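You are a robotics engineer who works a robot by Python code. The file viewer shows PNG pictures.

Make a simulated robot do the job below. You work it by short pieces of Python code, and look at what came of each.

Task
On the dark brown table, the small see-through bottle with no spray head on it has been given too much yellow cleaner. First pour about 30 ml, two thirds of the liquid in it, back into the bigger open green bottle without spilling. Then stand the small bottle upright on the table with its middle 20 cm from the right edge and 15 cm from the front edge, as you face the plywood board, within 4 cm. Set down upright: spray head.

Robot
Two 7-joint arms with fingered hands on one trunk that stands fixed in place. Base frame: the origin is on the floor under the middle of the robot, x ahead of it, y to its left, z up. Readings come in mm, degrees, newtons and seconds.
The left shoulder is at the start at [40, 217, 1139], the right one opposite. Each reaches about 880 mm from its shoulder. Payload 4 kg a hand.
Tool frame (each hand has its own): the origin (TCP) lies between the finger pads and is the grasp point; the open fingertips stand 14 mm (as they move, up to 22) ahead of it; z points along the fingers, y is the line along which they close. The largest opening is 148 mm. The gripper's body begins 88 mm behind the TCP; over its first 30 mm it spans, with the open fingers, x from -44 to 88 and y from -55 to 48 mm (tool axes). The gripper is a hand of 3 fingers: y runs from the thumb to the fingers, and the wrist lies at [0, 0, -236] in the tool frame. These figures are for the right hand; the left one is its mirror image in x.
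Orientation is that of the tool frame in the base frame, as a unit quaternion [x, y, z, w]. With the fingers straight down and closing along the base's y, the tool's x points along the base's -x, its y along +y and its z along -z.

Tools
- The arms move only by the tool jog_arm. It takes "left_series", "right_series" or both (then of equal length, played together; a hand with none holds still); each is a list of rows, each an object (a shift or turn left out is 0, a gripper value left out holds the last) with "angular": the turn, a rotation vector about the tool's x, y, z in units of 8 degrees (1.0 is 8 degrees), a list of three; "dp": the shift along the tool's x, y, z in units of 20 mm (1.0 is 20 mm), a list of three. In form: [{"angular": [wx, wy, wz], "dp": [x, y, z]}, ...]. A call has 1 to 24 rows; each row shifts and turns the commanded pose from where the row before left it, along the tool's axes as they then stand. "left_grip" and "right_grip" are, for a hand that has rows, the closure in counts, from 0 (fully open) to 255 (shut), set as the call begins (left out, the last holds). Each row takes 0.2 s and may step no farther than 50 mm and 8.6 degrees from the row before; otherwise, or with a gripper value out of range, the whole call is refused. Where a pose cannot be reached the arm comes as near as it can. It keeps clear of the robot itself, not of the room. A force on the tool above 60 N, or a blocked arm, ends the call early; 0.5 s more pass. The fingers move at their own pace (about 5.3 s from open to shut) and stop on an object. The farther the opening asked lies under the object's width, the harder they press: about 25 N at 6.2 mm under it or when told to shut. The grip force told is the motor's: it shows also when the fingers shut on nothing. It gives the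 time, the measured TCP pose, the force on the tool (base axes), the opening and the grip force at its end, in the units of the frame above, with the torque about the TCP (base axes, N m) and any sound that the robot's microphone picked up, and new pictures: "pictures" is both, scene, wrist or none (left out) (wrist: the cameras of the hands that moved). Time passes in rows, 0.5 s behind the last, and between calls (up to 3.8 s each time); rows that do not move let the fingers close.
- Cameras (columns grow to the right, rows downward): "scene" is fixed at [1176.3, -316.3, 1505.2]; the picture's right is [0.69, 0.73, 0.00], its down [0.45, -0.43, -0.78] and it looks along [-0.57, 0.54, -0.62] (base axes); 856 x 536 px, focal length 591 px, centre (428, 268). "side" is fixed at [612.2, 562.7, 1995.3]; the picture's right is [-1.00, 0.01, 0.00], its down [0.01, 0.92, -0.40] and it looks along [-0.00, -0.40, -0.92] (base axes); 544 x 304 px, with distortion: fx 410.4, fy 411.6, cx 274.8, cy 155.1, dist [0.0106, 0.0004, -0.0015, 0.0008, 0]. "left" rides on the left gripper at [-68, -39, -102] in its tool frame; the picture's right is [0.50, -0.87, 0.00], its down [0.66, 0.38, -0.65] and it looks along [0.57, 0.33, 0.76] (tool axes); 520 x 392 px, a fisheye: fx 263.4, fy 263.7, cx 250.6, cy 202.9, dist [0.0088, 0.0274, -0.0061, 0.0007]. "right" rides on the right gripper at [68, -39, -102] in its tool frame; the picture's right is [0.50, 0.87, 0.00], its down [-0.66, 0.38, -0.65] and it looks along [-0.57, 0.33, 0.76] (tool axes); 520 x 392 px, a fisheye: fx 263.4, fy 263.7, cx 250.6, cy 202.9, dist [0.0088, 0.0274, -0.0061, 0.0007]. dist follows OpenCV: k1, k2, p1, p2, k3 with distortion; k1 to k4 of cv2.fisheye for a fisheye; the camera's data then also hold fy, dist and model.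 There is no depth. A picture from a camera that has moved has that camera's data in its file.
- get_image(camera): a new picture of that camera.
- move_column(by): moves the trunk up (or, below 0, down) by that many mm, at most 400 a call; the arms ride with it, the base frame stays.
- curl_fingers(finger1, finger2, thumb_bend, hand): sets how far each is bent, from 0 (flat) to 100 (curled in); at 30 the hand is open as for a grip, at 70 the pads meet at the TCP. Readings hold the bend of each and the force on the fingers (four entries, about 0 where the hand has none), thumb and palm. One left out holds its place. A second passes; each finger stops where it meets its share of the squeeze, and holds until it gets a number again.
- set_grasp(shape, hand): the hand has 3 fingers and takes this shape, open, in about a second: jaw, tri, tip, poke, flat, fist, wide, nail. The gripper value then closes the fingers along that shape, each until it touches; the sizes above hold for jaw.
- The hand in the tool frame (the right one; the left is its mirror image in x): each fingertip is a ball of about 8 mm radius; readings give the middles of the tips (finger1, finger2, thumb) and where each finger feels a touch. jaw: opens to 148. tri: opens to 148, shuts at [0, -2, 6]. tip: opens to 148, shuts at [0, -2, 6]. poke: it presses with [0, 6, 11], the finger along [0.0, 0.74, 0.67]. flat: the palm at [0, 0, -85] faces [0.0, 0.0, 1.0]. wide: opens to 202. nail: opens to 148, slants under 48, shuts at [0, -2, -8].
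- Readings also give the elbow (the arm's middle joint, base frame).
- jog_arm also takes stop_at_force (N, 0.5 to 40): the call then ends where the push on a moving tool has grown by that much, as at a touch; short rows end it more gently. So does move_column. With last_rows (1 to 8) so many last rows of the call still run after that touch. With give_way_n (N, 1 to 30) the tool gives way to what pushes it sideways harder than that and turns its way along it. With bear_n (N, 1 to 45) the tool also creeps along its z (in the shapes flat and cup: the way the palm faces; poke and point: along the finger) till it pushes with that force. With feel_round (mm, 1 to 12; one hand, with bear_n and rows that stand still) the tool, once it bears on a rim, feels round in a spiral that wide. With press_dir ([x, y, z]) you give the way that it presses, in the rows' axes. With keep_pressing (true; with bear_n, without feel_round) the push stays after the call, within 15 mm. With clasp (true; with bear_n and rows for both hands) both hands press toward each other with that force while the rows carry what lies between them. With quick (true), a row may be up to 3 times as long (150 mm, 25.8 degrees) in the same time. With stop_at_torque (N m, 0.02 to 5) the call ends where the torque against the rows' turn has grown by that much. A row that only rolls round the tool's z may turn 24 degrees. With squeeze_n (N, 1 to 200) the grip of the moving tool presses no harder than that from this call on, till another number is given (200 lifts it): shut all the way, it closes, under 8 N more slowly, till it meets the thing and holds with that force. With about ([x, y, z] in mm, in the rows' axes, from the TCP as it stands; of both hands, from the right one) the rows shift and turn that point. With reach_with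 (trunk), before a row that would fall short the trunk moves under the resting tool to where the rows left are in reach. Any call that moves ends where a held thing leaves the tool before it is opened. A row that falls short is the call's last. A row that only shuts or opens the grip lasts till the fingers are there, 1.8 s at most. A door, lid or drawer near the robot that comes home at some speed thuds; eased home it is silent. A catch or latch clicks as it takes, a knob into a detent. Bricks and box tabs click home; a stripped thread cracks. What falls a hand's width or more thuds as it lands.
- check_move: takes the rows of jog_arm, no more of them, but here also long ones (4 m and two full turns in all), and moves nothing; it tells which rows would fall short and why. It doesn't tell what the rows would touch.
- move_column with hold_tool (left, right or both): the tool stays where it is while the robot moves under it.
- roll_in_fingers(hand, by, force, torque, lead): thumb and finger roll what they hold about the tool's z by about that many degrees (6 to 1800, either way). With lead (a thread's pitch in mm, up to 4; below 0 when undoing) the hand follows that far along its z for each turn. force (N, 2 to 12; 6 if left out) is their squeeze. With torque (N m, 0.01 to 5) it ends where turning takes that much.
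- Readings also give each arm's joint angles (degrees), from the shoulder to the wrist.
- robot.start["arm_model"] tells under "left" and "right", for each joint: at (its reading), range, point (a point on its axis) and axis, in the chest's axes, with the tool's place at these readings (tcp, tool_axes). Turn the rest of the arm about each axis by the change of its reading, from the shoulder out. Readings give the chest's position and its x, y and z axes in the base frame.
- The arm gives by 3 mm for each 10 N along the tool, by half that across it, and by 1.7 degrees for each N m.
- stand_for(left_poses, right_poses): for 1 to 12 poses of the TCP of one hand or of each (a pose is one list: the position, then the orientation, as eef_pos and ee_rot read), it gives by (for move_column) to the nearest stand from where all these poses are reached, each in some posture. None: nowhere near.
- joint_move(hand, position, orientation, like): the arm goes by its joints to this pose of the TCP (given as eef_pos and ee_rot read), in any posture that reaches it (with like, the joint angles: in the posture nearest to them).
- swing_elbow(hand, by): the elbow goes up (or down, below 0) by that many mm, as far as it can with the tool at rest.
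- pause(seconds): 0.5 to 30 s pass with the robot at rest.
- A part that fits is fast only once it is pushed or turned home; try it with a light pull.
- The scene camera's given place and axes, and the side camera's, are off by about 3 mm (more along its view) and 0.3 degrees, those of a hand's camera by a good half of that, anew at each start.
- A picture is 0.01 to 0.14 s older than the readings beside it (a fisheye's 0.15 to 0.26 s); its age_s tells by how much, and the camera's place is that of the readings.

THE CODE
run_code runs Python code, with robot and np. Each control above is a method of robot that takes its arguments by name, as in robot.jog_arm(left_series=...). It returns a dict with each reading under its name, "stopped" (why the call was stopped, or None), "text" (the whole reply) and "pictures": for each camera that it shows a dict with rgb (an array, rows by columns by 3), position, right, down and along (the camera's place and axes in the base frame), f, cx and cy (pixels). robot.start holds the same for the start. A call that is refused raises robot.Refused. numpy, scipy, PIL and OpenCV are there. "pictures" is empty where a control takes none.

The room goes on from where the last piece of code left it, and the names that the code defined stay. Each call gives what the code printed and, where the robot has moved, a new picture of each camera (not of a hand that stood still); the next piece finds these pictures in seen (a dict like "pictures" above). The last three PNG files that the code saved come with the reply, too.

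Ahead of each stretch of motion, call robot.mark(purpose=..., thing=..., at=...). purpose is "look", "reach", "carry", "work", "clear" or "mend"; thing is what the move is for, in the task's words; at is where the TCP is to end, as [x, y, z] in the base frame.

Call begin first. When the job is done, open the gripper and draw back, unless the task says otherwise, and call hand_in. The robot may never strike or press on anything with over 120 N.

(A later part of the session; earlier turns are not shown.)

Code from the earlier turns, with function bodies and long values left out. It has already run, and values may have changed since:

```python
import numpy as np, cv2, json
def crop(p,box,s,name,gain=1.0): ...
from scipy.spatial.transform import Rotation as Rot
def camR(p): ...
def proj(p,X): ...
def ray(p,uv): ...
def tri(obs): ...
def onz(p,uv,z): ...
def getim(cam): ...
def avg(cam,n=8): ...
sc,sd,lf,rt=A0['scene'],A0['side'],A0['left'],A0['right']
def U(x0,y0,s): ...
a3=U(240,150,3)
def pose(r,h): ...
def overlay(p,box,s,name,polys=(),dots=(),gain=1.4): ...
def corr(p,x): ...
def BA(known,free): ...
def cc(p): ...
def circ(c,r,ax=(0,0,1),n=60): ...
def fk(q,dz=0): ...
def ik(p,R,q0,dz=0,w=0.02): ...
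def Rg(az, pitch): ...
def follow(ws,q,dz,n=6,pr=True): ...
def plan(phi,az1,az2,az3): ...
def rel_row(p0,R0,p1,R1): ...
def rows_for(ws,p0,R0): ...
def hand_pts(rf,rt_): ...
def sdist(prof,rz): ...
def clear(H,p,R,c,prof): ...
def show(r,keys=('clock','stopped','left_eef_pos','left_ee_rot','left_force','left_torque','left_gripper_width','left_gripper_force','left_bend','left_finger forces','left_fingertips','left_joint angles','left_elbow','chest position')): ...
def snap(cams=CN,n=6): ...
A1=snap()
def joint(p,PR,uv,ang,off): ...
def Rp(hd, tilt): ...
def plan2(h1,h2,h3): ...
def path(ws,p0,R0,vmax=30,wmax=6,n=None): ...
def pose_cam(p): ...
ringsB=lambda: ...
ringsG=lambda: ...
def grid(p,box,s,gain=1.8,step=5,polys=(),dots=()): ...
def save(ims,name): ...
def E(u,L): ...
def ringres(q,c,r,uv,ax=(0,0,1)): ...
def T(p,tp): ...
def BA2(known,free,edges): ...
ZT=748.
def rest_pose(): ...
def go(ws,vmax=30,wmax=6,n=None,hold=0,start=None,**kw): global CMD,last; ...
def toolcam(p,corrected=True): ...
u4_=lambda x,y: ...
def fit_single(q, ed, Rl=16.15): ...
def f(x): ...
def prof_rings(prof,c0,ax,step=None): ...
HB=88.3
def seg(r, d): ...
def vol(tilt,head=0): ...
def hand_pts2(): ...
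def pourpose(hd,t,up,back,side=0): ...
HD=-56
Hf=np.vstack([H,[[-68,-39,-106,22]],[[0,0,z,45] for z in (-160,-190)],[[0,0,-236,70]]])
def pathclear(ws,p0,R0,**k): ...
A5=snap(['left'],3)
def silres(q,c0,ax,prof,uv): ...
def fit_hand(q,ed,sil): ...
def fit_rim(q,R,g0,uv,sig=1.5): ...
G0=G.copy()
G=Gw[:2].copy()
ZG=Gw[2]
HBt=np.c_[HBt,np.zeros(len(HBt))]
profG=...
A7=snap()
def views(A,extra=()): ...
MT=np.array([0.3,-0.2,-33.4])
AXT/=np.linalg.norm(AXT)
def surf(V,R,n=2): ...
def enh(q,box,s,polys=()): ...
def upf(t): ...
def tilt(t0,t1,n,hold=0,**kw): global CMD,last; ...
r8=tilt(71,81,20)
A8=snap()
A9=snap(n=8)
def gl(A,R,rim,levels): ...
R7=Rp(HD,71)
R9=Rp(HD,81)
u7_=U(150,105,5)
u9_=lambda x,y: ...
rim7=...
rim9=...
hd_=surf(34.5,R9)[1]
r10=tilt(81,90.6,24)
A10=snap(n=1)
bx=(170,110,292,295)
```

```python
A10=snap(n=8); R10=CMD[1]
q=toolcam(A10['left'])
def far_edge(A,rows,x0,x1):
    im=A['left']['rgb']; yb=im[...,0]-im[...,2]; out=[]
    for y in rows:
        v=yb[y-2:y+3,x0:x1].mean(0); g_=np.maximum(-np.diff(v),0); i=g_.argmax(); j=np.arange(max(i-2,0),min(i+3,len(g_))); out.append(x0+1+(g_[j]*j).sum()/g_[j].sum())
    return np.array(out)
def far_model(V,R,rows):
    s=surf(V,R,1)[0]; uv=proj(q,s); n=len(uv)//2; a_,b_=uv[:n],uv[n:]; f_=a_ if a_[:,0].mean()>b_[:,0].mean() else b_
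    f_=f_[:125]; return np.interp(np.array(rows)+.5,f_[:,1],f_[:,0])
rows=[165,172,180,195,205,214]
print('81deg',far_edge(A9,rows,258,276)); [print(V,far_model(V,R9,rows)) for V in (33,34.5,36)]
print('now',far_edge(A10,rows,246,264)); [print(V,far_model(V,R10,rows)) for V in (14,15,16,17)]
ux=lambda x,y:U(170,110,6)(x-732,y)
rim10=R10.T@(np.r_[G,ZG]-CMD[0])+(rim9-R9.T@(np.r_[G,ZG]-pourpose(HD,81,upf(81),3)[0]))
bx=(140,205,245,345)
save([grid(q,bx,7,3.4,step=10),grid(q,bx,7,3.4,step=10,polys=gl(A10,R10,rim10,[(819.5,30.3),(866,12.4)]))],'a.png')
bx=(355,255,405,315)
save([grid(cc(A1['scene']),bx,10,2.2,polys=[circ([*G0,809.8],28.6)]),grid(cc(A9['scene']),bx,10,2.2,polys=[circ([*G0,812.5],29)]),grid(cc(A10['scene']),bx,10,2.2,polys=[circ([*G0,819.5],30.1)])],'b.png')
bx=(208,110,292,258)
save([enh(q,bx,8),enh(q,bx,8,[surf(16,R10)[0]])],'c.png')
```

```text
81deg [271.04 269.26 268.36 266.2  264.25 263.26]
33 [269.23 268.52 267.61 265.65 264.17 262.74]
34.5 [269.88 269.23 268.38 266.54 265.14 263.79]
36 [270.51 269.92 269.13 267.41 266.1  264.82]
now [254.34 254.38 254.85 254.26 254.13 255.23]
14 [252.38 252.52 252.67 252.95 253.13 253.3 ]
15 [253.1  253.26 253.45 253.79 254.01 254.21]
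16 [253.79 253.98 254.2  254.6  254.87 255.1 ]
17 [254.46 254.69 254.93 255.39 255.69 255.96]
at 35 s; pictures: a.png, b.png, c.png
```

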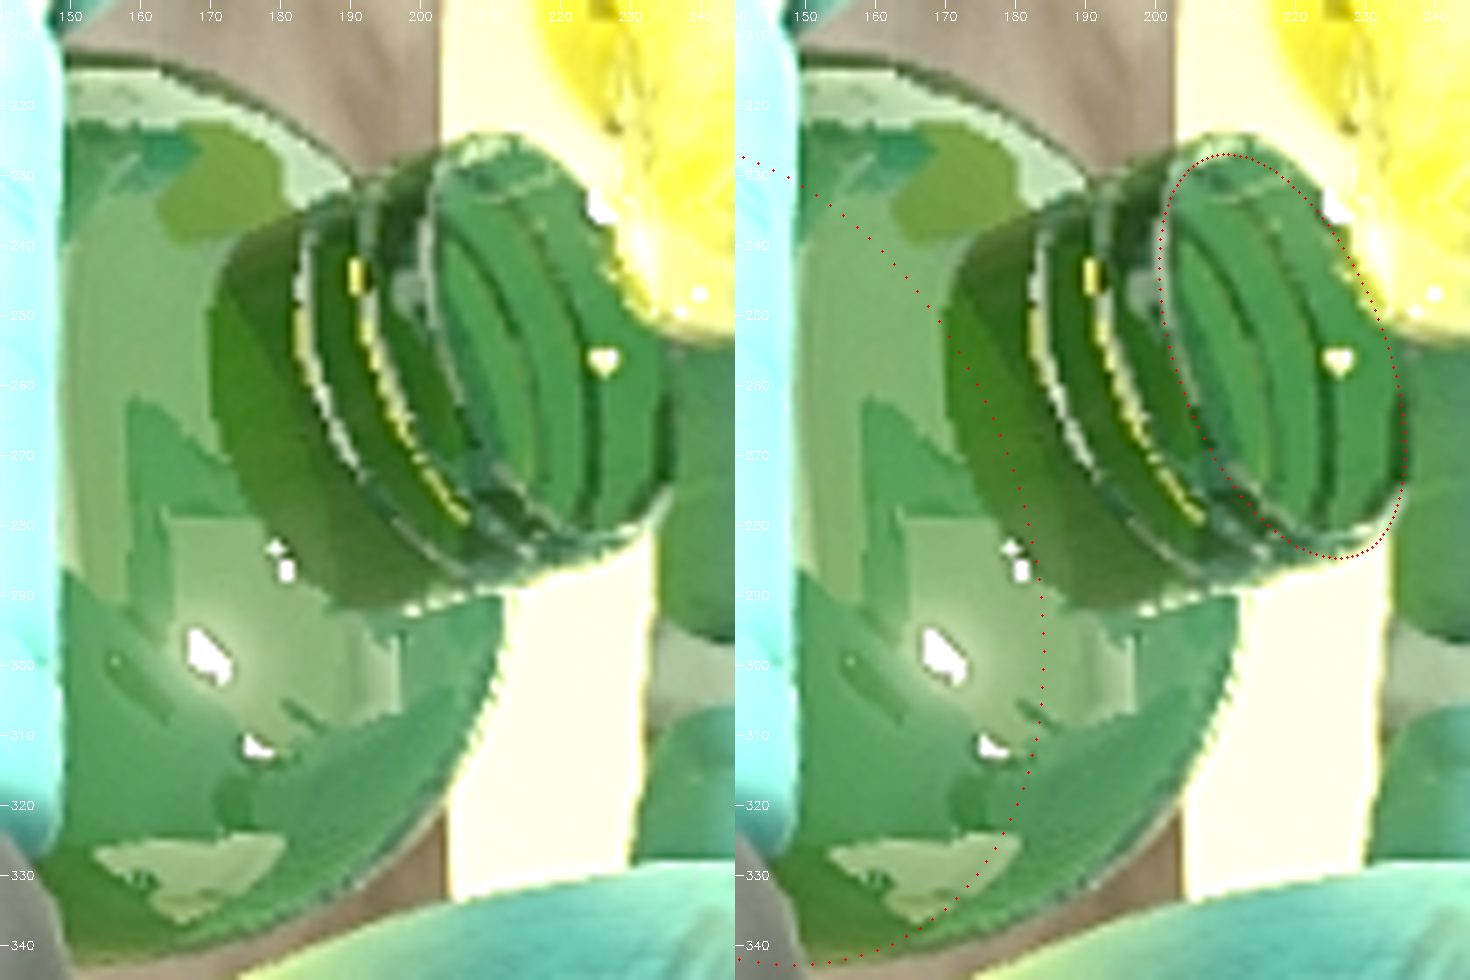

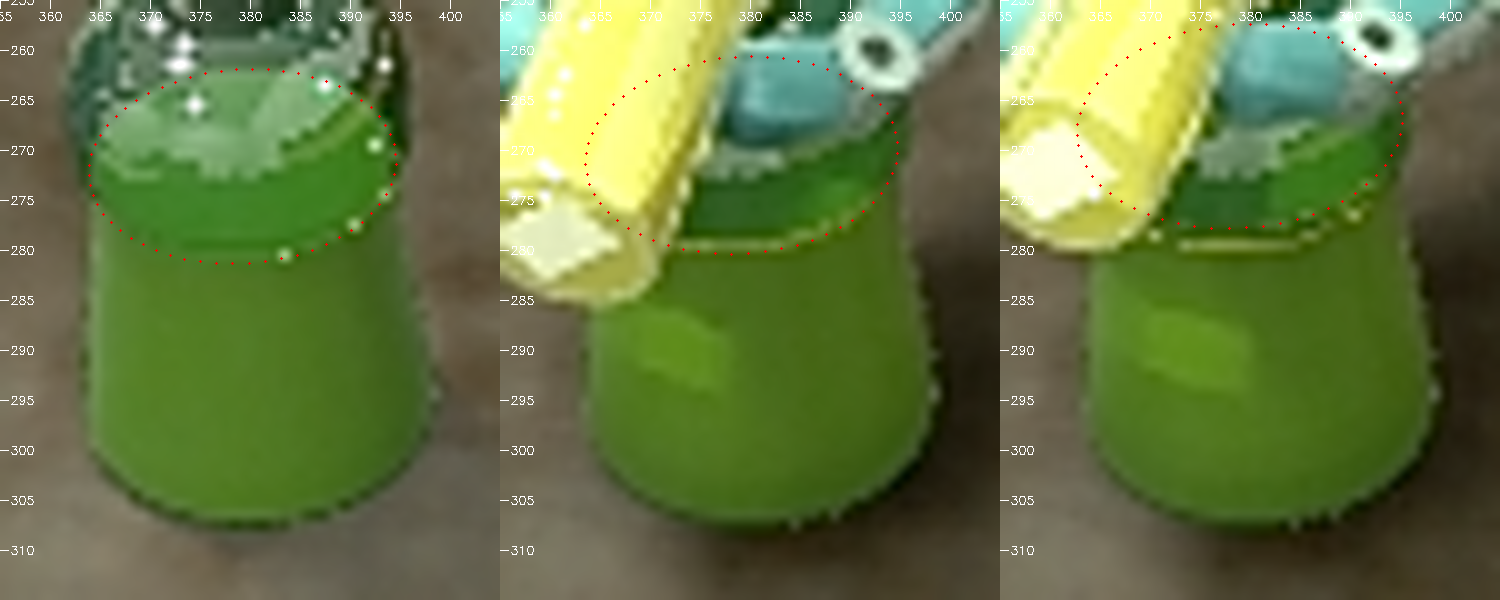

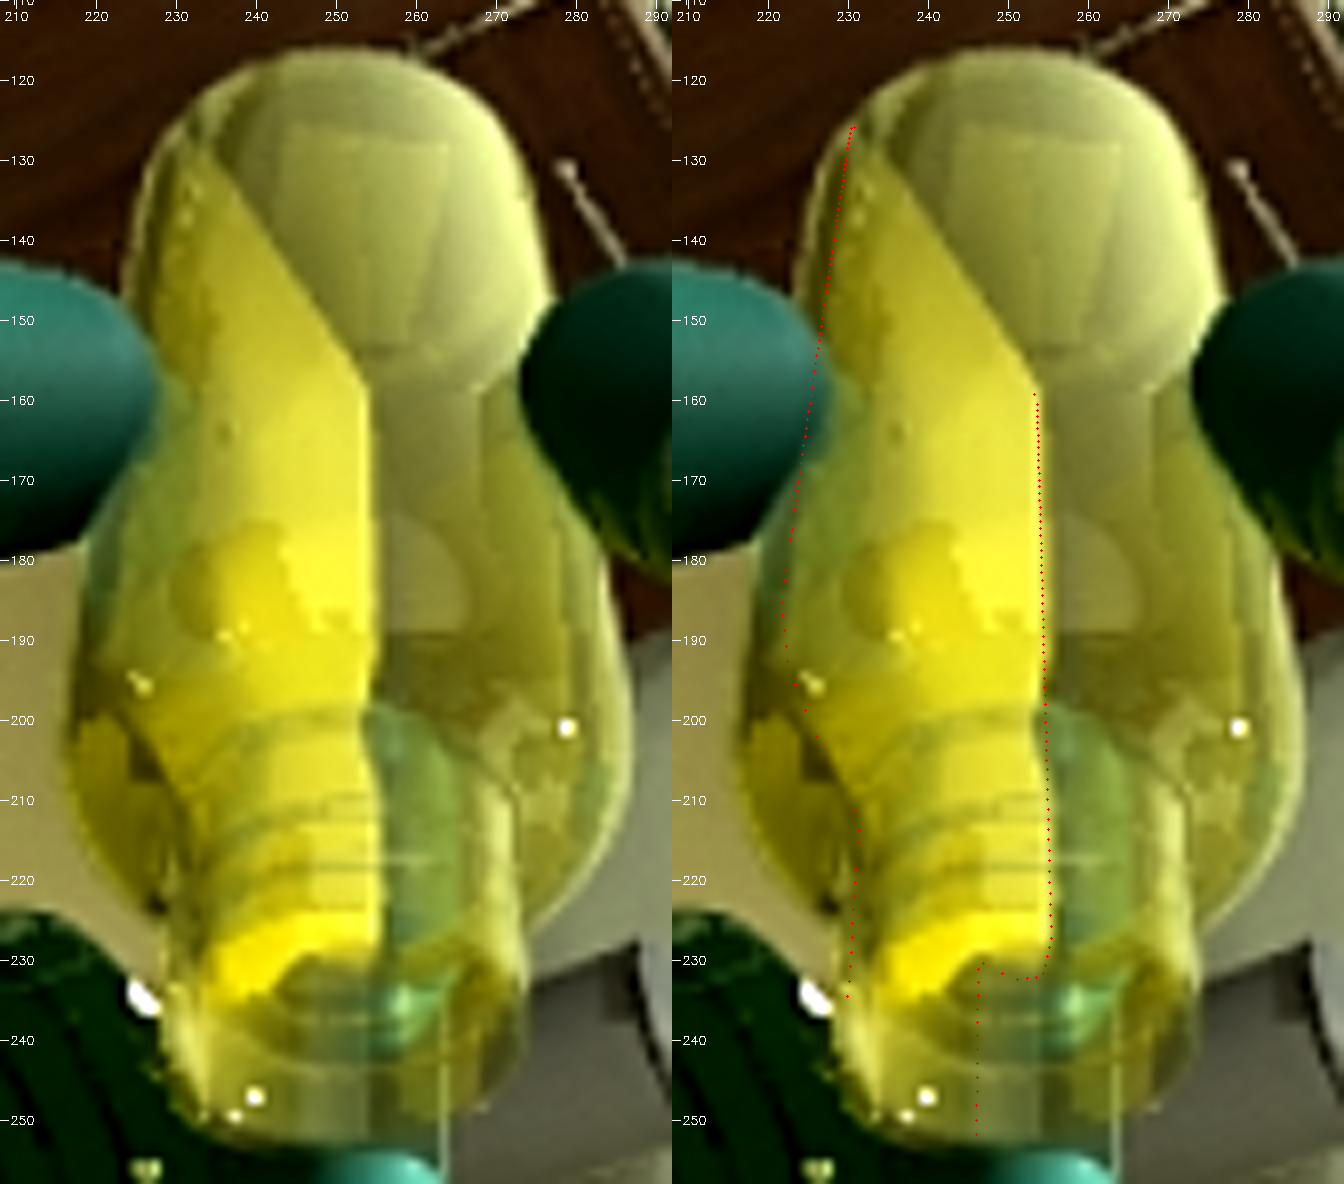

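```python
r11=tilt(90.6,92.1,4,hold=2)
last=robot.pause(seconds=2.0)
A11=snap(n=4); R11=CMD[1]
print('now',far_edge(A11,rows,244,264)); [print(V,far_model(V,R11,rows)) for V in (12,13,14,15,16)]
bx=(170,110,292,295)
save([grid(toolcam(r11['pictures']['left']),bx,6,1.7,step=10),grid(toolcam(A11['left']),bx,6,1.7,step=10,polys=[surf(14.2,CMD[1])[0]])],'c.png')
```

```text
clock: 36.3
left_eef_pos: [514.3, 166.2, 881.4]
left_ee_rot: [0.205, -0.663, 0.688, -0.212]
left_force: [-1.3, -0.1, 0.2]
left_mean force: [-0.4, -0.16, -0.37]
left_torque: [0.04, -0.02, 0.01]
left_gripper_width: 29.3
left_gripper_force: 12.1
left_shape: jaw
left_bend: [63.0, 63.0, 62.0]
left_finger forces: [10.5, 11.4, 0.0, 0.0, 10.8, 0.0]
left_fingertips: [[-17.1, 11.0, 5.8], [18.2, 10.7, 5.0], [-0.3, -21.7, 4.9]]
left_touch: [[-14.8, 9.6, 6.5], [14.3, 7.1, 5.5], [-1.1, -17.3, 4.0]]
left_joint angles: [10.9, 43.5, -18.7, 107.4, -66.8, 35.8, -82.9]
left_elbow: [119.0, 462.2, 848.0]
left joints allow a turn about the tool's z of: [90.0, -360.0]
trunk travel left (down, up): [-280.0, 226.0]
chest position: [4.3, 0.4, 1109.2]
chest axes: [[1.0, 0.0, -0.0038], [0.0, 1.0, -0.0012], [0.0038, 0.0012, 1.0]]
miss [-1.12  1.05 -1.09] tool tilt 92.10313169908173
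now [250.97 251.66 251.88 251.94 252.25 254.02]
12 [249.43 249.85 250.32 251.2  251.78 252.3 ]
13 [250.22 250.66 251.16 252.1  252.71 253.26]
14 [250.98 251.44 251.97 252.96 253.6  254.18]
15 [251.71 252.2  252.76 253.79 254.47 255.08]
16 [252.42 252.93 253.52 254.6  255.31 255.95]
at 38 s; pictures: scene, side, c.png
```

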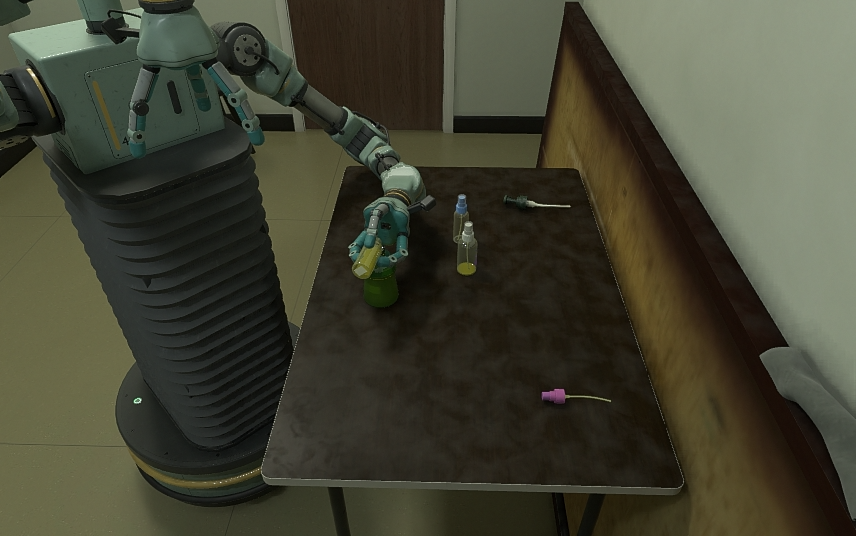

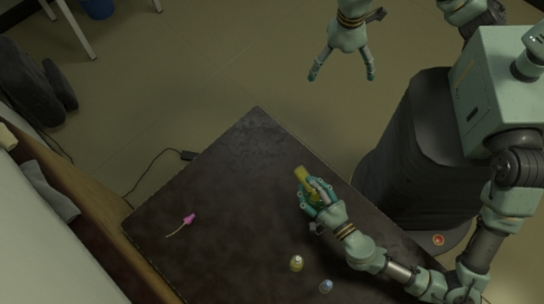

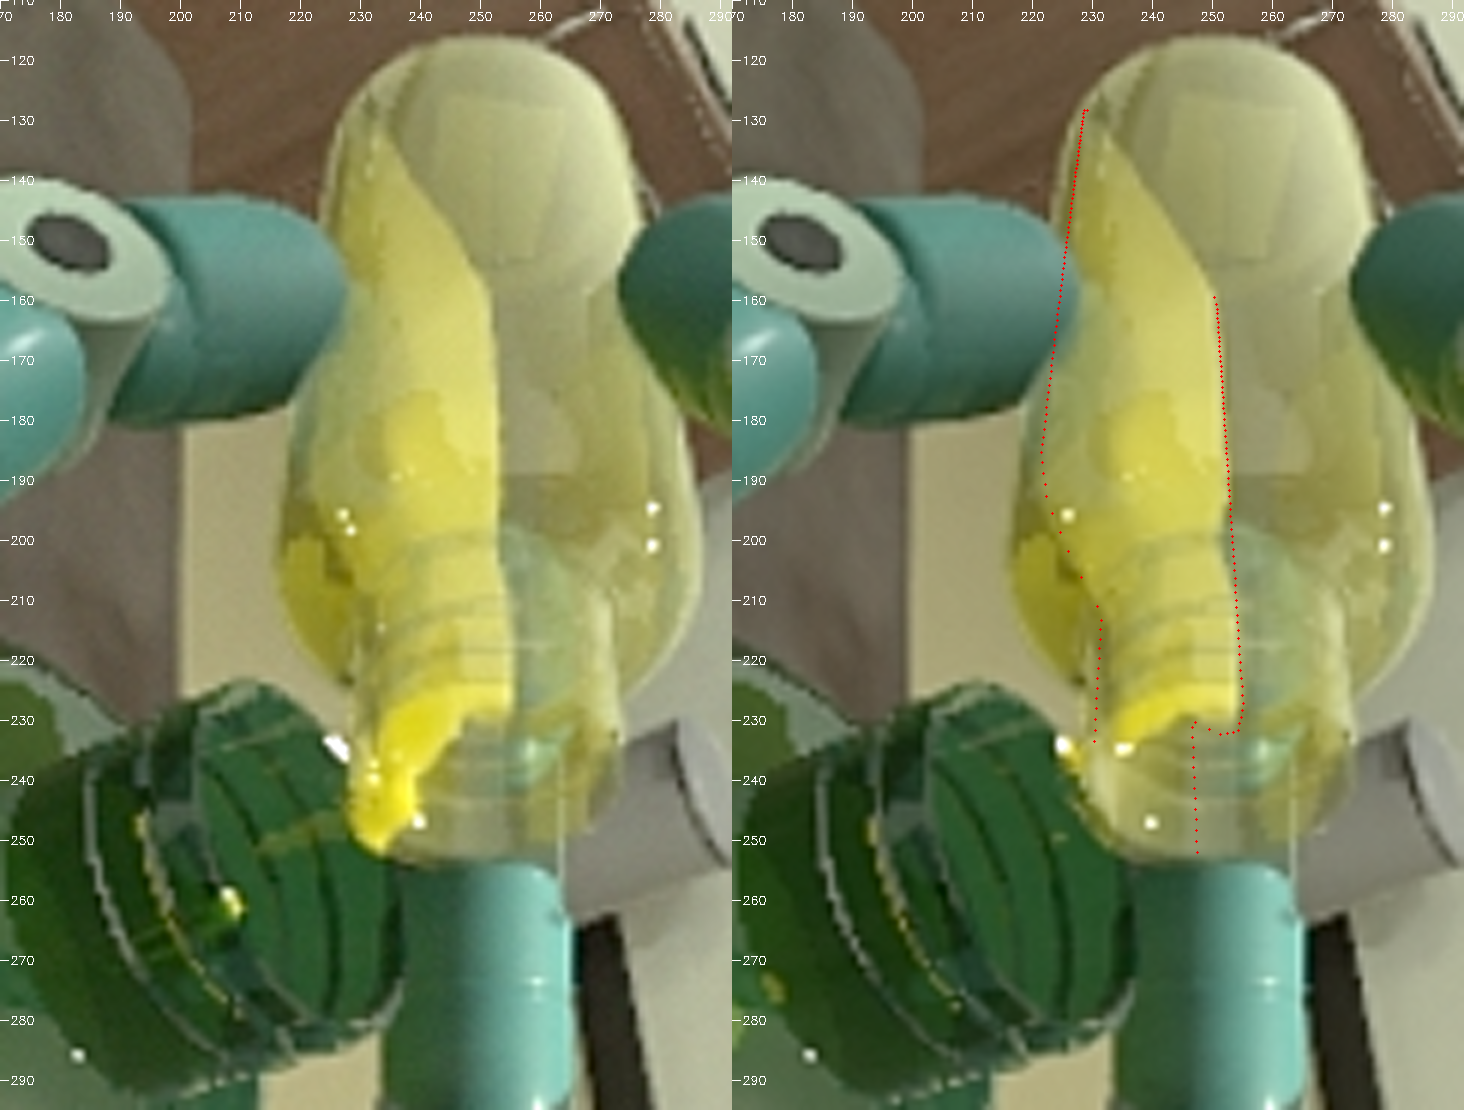

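```python
qs=cc(sc)
f1,f2,r1,r2=[onz(qs,uv,ZT)[:2] for uv in (a3(68,950),a3(316,56),a3(90,983),a3(1300,1013))]
dl=(f2-f1)/np.linalg.norm(f2-f1); db=(r2-r1)/np.linalg.norm(r2-r1)
s_=np.linalg.solve(np.c_[dl,-db],r1-f1); COR=f1+dl*s_[0]; TGT=COR+200*dl+150*db; print(COR,dl,db,TGT)
R3=Rp(HD,0); aw=R3@AXT; R3=Rot.from_rotvec(np.cross(aw,[0,0,1])*0.6).as_matrix()@R3
wsB=[pourpose(HD,80,8,3),pourpose(HD,62,24,7),(np.array([562,126,900.]),Rp(HD,32)),(np.r_[TGT+[-12,9],862],Rp(HD,7)),(np.r_[TGT,818],R3)]
ok=pathclear(wsB,*CMD,vmax=18,wmax=5,n=24)
print([round(min(clear(HBt,p,R,G,profG),clear(Hf,p,R,G,profG)),1) for p,R in path(wsB,*CMD,vmax=18,wmax=5,n=24)])
chk=robot.check_move(left_series=rows_for(path(wsB,*CMD,vmax=18,wmax=5,n=24),*CMD))['text']; print(chk)
assert ok>3 and chk.startswith('every row')
robot.mark(purpose='carry',thing='small see-through bottle, to 20 cm from the right edge and 15 cm from the front edge',at=[*TGT.round(0).tolist(),804])
go(wsB,vmax=18,wmax=5,n=24,start=CMD)
A12=snap(n=6)
q=toolcam(A12['left']); bx=(208,108,292,258)
lv=lambda h:circ(MT+AXT*(h-HB),15.9,AXT)
save([grid(toolcam(A5['left']),bx,6,1.7,step=10,polys=[lv(53)]),grid(q,bx,6,1.7,step=10),grid(q,bx,6,1.7,step=10,polys=[lv(18)])],'a.png')
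p,R=CMD; lw=lambda h:p+lv(h)@R.T
save([grid(cc(A12['scene']),(350,230,440,365),8,1.8,step=10),grid(cc(A12['scene']),(350,230,440,365),8,1.8,step=10,polys=[lw(0),lw(18),circ([*G0,821],30.3)])],'b.png')
```

```text
[ 672.81 -176.94] [-0.71  0.71] [0.71 0.71] [637.38  70.62]
24 [[np.float64(79.7), np.float64(41.1), np.float64(11.7)], [np.float64(173.1), np.float64(233.2), np.float64(4.2)]]
[np.float64(4.7), np.float64(4.2), np.float64(4.4), np.float64(5.4), np.float64(6.2), np.float64(7.5), np.float64(9.7), np.float64(12.6), np.float64(17.5), np.float64(22.2), np.float64(27.7), np.float64(34.8), np.float64(43.3), np.float64(52.1), np.float64(61.0), np.float64(71.4), np.float64(83.3), np.float64(94.9), np.float64(104.1), np.float64(110.7), np.float64(114.2), np.float64(116.2), np.float64(116.6), np.float64(116.5)]
every row is in reach
left fingertips at the last pose, as now bent (base frame): [[645.0, 91.0, 812.0], [615.0, 71.0, 812.0], [649.0, 54.0, 813.0]]
clock: 44.2
left_eef_pos: [637.0, 71.5, 817.5]
left_ee_rot: [-0.293, 0.956, -0.003, 0.005]
left_force: [0.3, 0.5, 0.0]
left_torque: [-0.01, -0.03, 0.02]
left_gripper_width: 29.8
left_gripper_force: 11.9
left_shape: jaw
left_bend: [63.0, 63.0, 62.0]
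left_finger forces: [10.4, 11.4, 0.0, 0.0, 10.9, 0.1]
left_fingertips: [[-17.1, 11.0, 5.8], [18.2, 10.7, 5.0], [-0.3, -21.7, 4.9]]
left_touch: [[-13.9, 9.2, 5.8], [13.7, 6.9, 6.0], [-1.2, -16.9, 4.9]]
left_joint angles: [84.6, 8.1, -89.3, 50.5, -127.1, 103.6, -45.8]
left_elbow: [405.1, 238.4, 1076.5]
left joints allow a turn about the tool's z of: [130.0, -230.0]
trunk travel left (down, up): [-280.0, 226.0]
chest position: [6.1, 0.1, 1108.0]
chest axes: [[1.0, 0.0, -0.0052], [0.0, 1.0, 0.0001], [0.0052, -0.0001, 1.0]]
rows 24 miss [-0.38  0.88 -0.5 ] [ 0.01 -0.16  0.08]
at 44 s; pictures: scene, left, side, a.png, b.png
```

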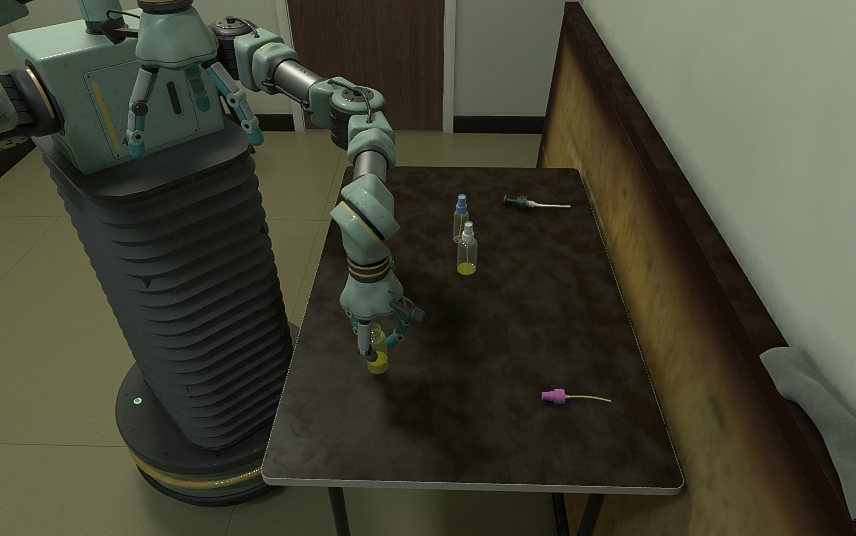

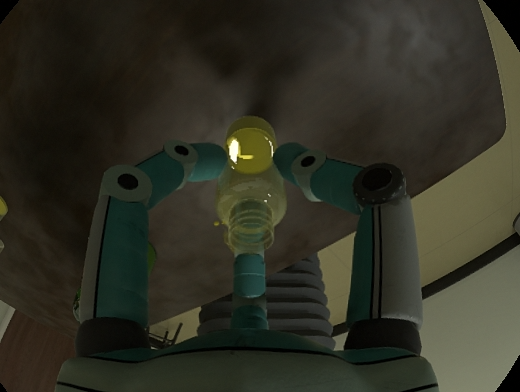

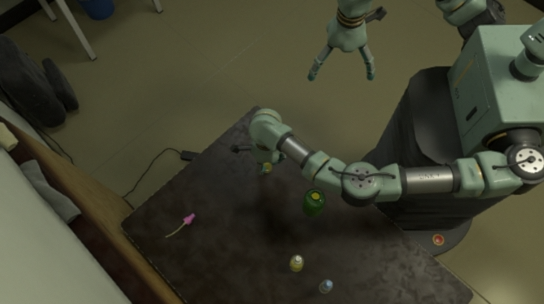

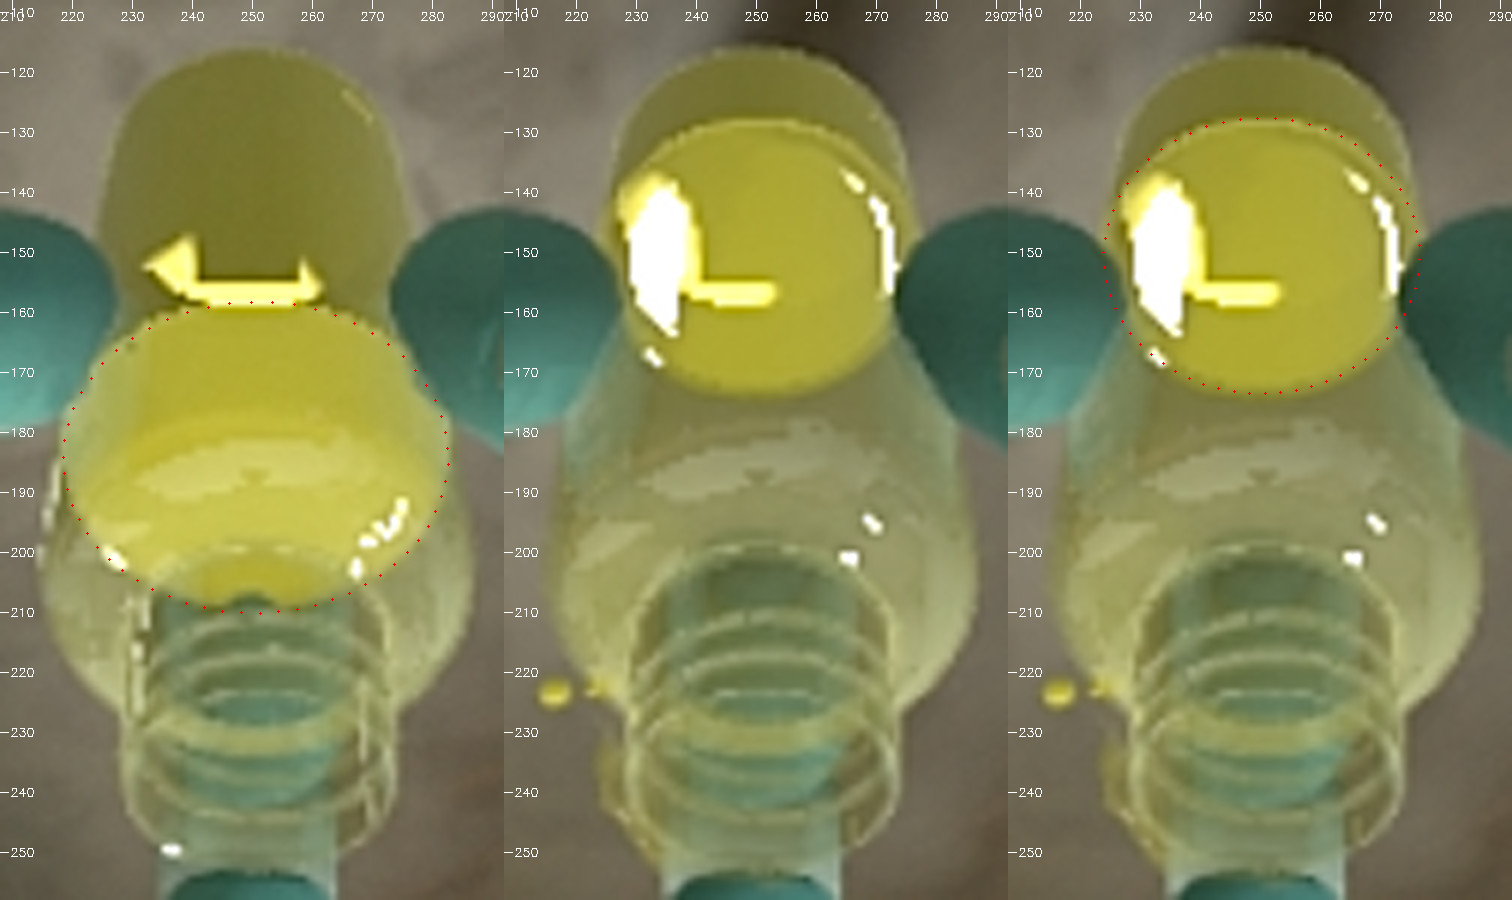

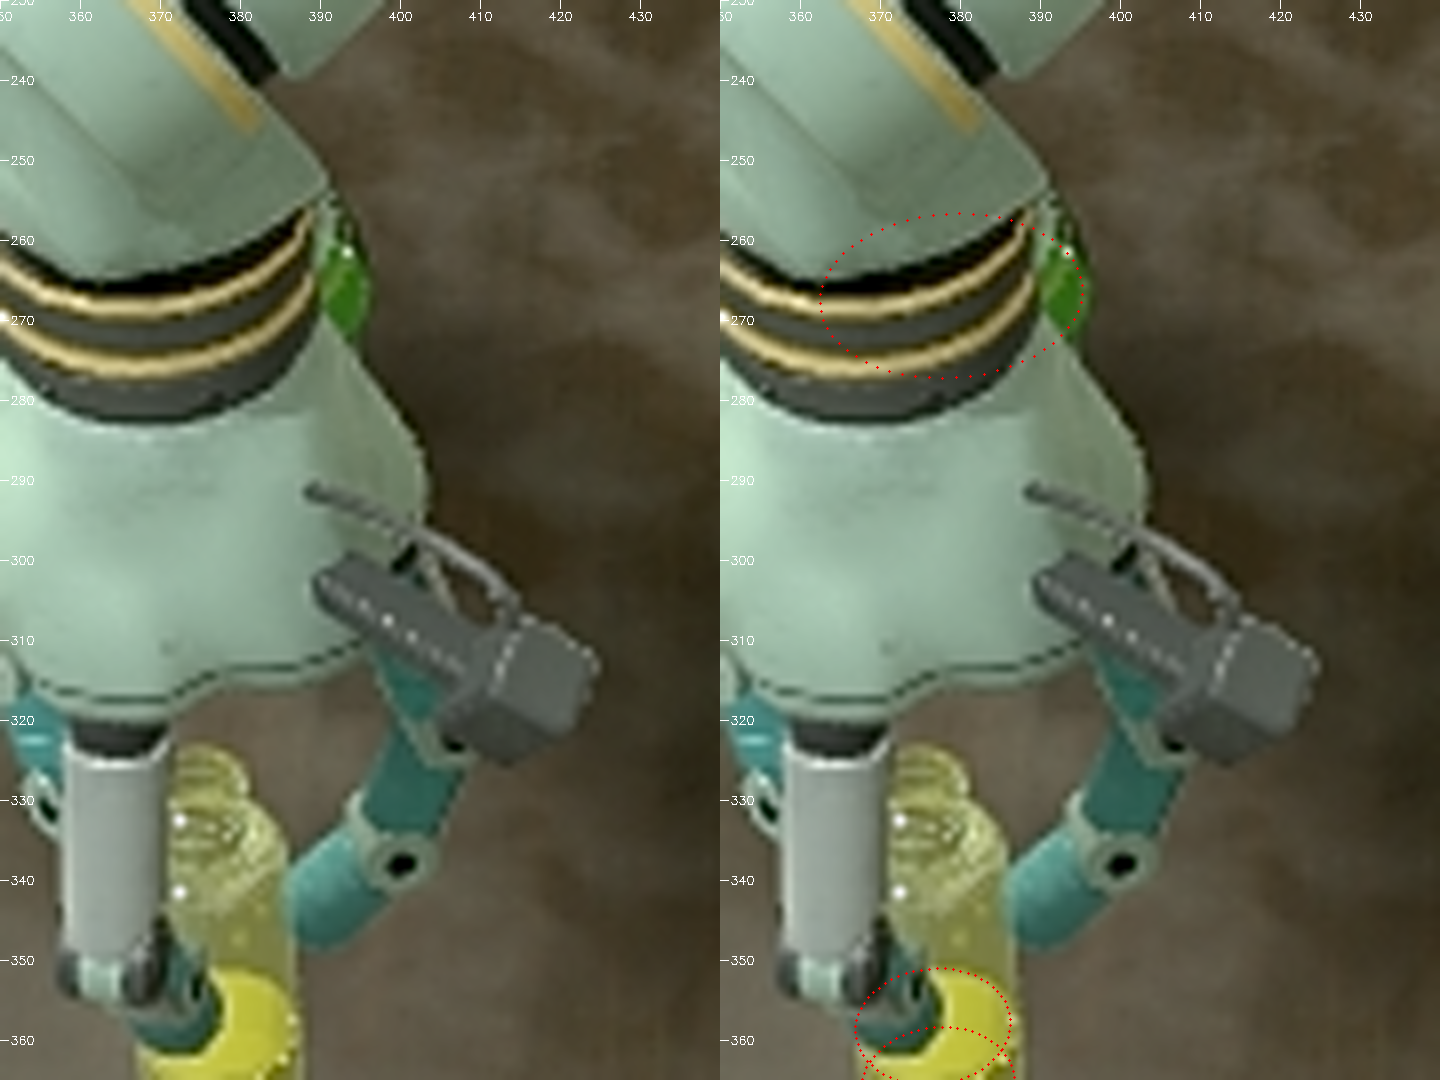

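```python
ws=[(np.r_[TGT,z],R3) for z in (814.5,811,808.5,807,806,805.2,804.6,804.0,803.5)]
last=robot.jog_arm(left_series=rows_for(ws,*CMD),stop_at_force=2.5); show(last)
```

```text
clock: 46.1
left_eef_pos: [636.3, 71.6, 803.4]
left_ee_rot: [-0.293, 0.956, -0.003, 0.005]
left_force: [1.4, 0.2, 0.6]
left_torque: [0.05, 0.04, 0.01]
left_gripper_width: 29.8
left_gripper_force: 11.9
left_shape: jaw
left_bend: [63.0, 63.0, 62.0]
left_finger forces: [10.4, 11.4, 0.0, 0.1, 11.0, 0.1]
left_fingertips: [[-17.1, 11.0, 5.8], [18.2, 10.7, 5.0], [-0.3, -21.7, 4.9]]
left_touch: [[-13.4, 9.3, 6.2], [14.2, 7.2, 4.9], [-1.8, -16.8, 5.2]]
left_joint angles: [83.3, 7.8, -89.3, 49.7, -127.2, 102.2, -45.6]
left_elbow: [403.1, 236.2, 1067.9]
left joints allow a turn about the tool's z of: [130.0, -230.0]
trunk travel left (down, up): [-280.0, 226.0]
chest position: [6.1, 0.1, 1108.0]
chest axes: [[1.0, 0.0, -0.0052], [0.0, 1.0, 0.0001], [0.0052, -0.0001, 1.0]]
at 46 s; pictures: scene, left, side
```

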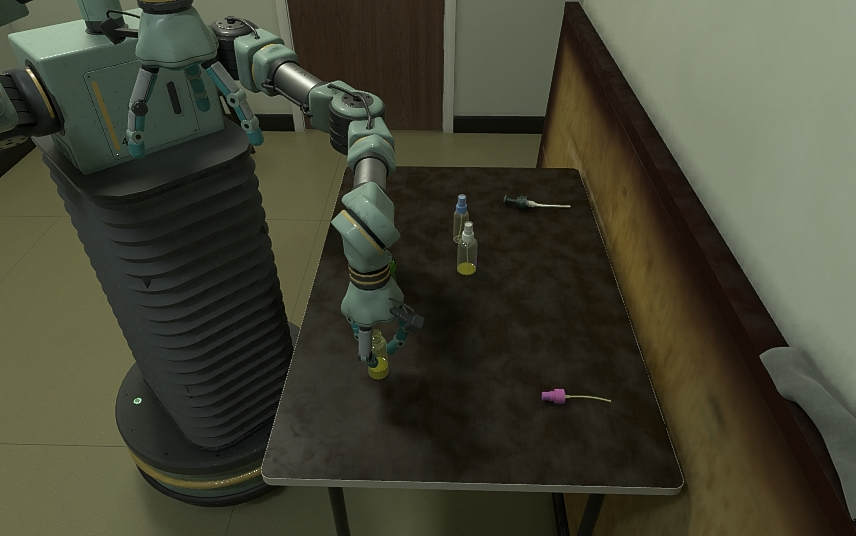

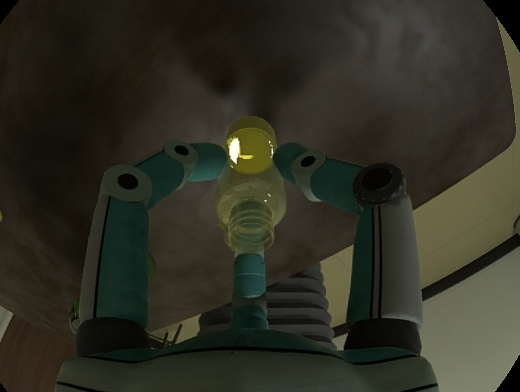

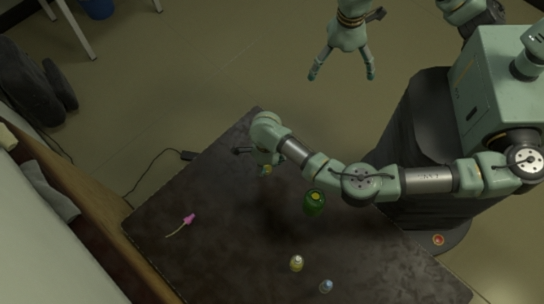

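```python
last=robot.jog_arm(left_series=[{'dp':[0,0,0.025]}]*3+[{'dp':[0,0,0]}]*2,stop_at_force=2.0); show(last)
A13=snap(['left'],4); bx=(208,108,292,258)
save([grid(A12['left'],bx,6,1.7,step=10),grid(A13['left'],bx,6,1.7,step=10)],'a.png')
```

```text
clock: 47.3
left_eef_pos: [636.7, 71.2, 803.4]
left_ee_rot: [-0.293, 0.956, -0.003, 0.005]
left_force: [0.7, 0.8, 0.9]
left_torque: [-0.02, -0.02, 0.0]
left_gripper_width: 30.1
left_gripper_force: 11.9
left_shape: jaw
left_bend: [63.0, 63.0, 62.0]
left_finger forces: [10.5, 11.4, 0.0, 0.1, 11.0, 0.1]
left_fingertips: [[-17.1, 11.0, 5.8], [18.2, 10.7, 5.0], [-0.3, -21.7, 4.9]]
left_touch: [[-13.2, 8.3, 5.7], [14.6, 8.0, 4.9], [-1.7, -16.4, 4.8]]
left_joint angles: [83.4, 7.7, -89.4, 49.5, -127.1, 102.1, -45.7]
left_elbow: [403.1, 236.2, 1067.9]
left joints allow a turn about the tool's z of: [130.0, -230.0]
trunk travel left (down, up): [-280.0, 226.0]
chest position: [6.1, 0.1, 1108.0]
chest axes: [[1.0, 0.0, -0.0053], [0.0, 1.0, 0.0001], [0.0053, -0.0001, 1.0]]
stopped in row 4 (left hand): the force on the tool changed by as much as was asked; the commanded pose now lies on the row's line, as far along as the tool got
at 47 s; pictures: scene, side, a.png
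```

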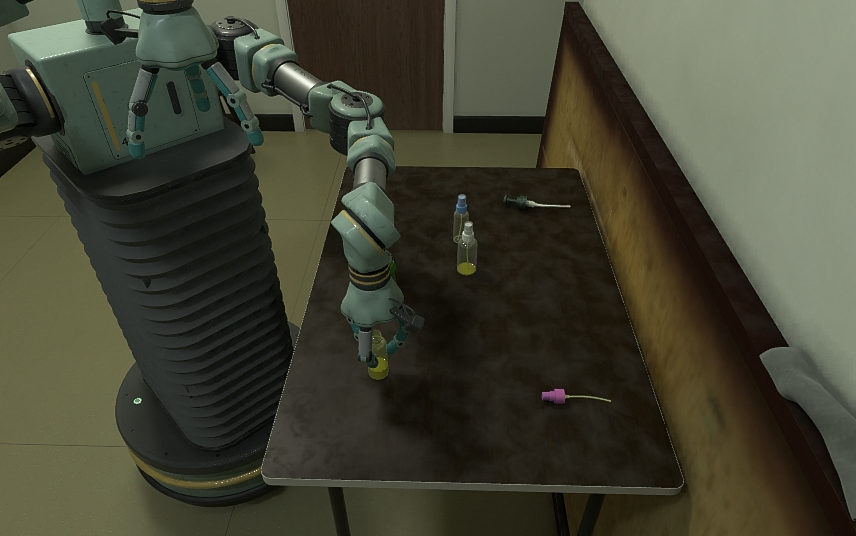

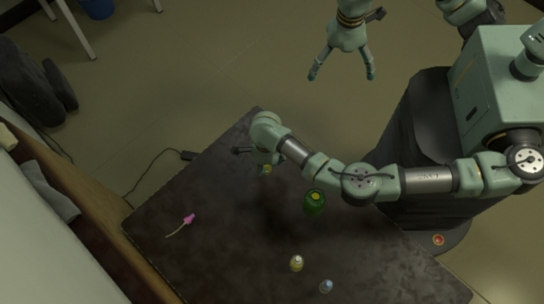

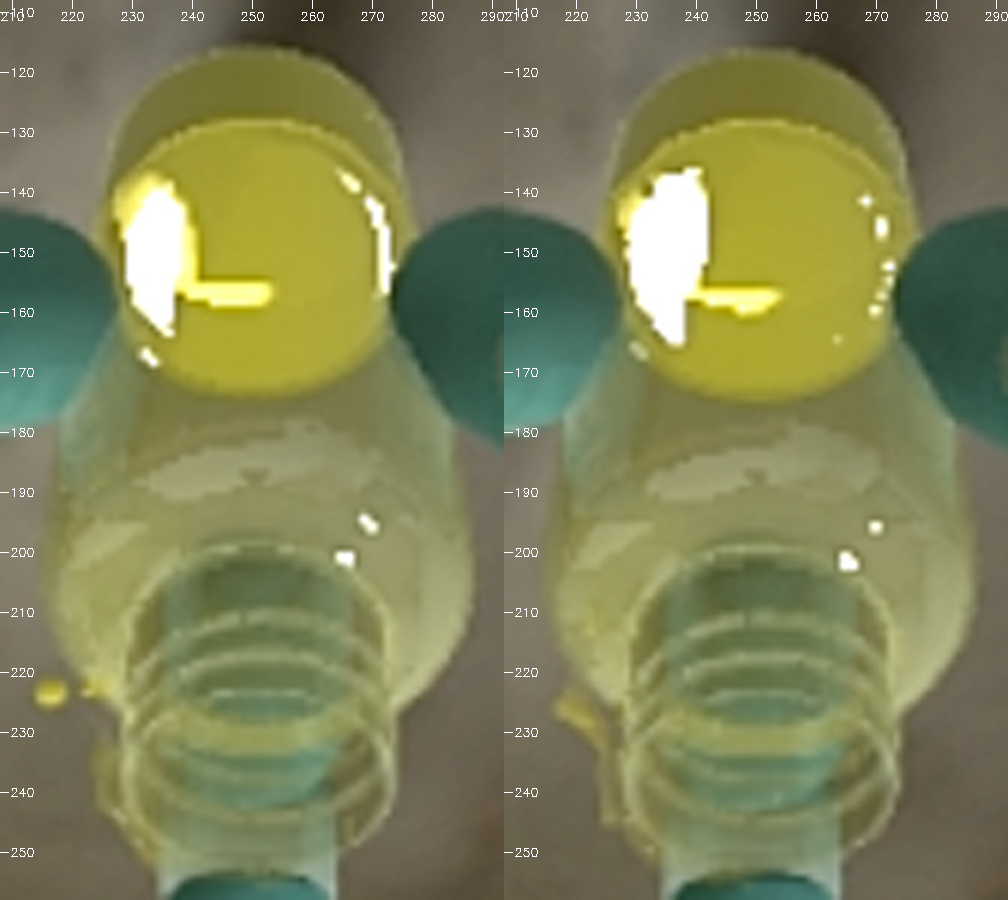

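```python
PE=np.array([555,190,1030.])
robot.mark(purpose='clear',thing='small see-through bottle',at=PE.tolist())
last=robot.jog_arm(left_series=[{'dp':[0,0,0]}],left_grip=130); print(last['left_gripper_width'],last['left_finger forces'])
assert last['left_gripper_width']>60
p,R=pose(last,'left')
go([(p+[0,0,75],R),(PE,Rp(-62,0))],vmax=24,start=(p,R),left_grip=0)
A14=snap(n=8)
save([grid(A1['scene'],(335,232,435,392),7,2.0,step=10),grid(A14['scene'],(335,232,435,392),7,2.0,step=10)],'a.png')
save([grid(A14['left'],(120,0,440,240),4,1.8,step=20)],'b.png')
save([grid(A14['right'],(255,105,385,190),9,2.2,step=10)],'c.png')
```

```text
72.1 [0.0, 0.1, 0.0, 0.0, 0.0, 0.1]
clock: 52.6
left_eef_pos: [554.5, 191.8, 1032.4]
left_ee_rot: [-0.241, 0.971, -0.001, 0.002]
left_force: [-1.0, 0.0, -0.2]
left_torque: [0.01, 0.02, 0.01]
left_gripper_width: 147.3
left_gripper_force: 0.1
left_shape: jaw
left_bend: [30.0, 30.0, 30.0]
left_finger forces: [0.0, 0.0, 0.1, 0.0, 0.0, 0.0]
left_fingertips: [[-71.5, 41.1, 5.7], [70.0, 40.3, 6.2], [-0.5, -82.6, 5.5]]
left_joint angles: [108.5, 31.3, -91.5, 80.3, -119.9, 124.8, -55.6]
left_elbow: [353.6, 380.5, 1213.2]
left joints allow a turn about the tool's z of: [120.0, -250.0]
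trunk travel left (down, up): [-280.0, 226.0]
chest position: [5.2, 0.4, 1108.9]
chest axes: [[1.0, 0.0, -0.0048], [0.0, 1.0, -0.0007], [0.0048, 0.0007, 1.0]]
rows 14 miss [-0.5  1.8  2.4] [-0.06 -0.25 -0.12]
at 53 s; pictures: scene, left, side, a.png, b.png, c.png
```

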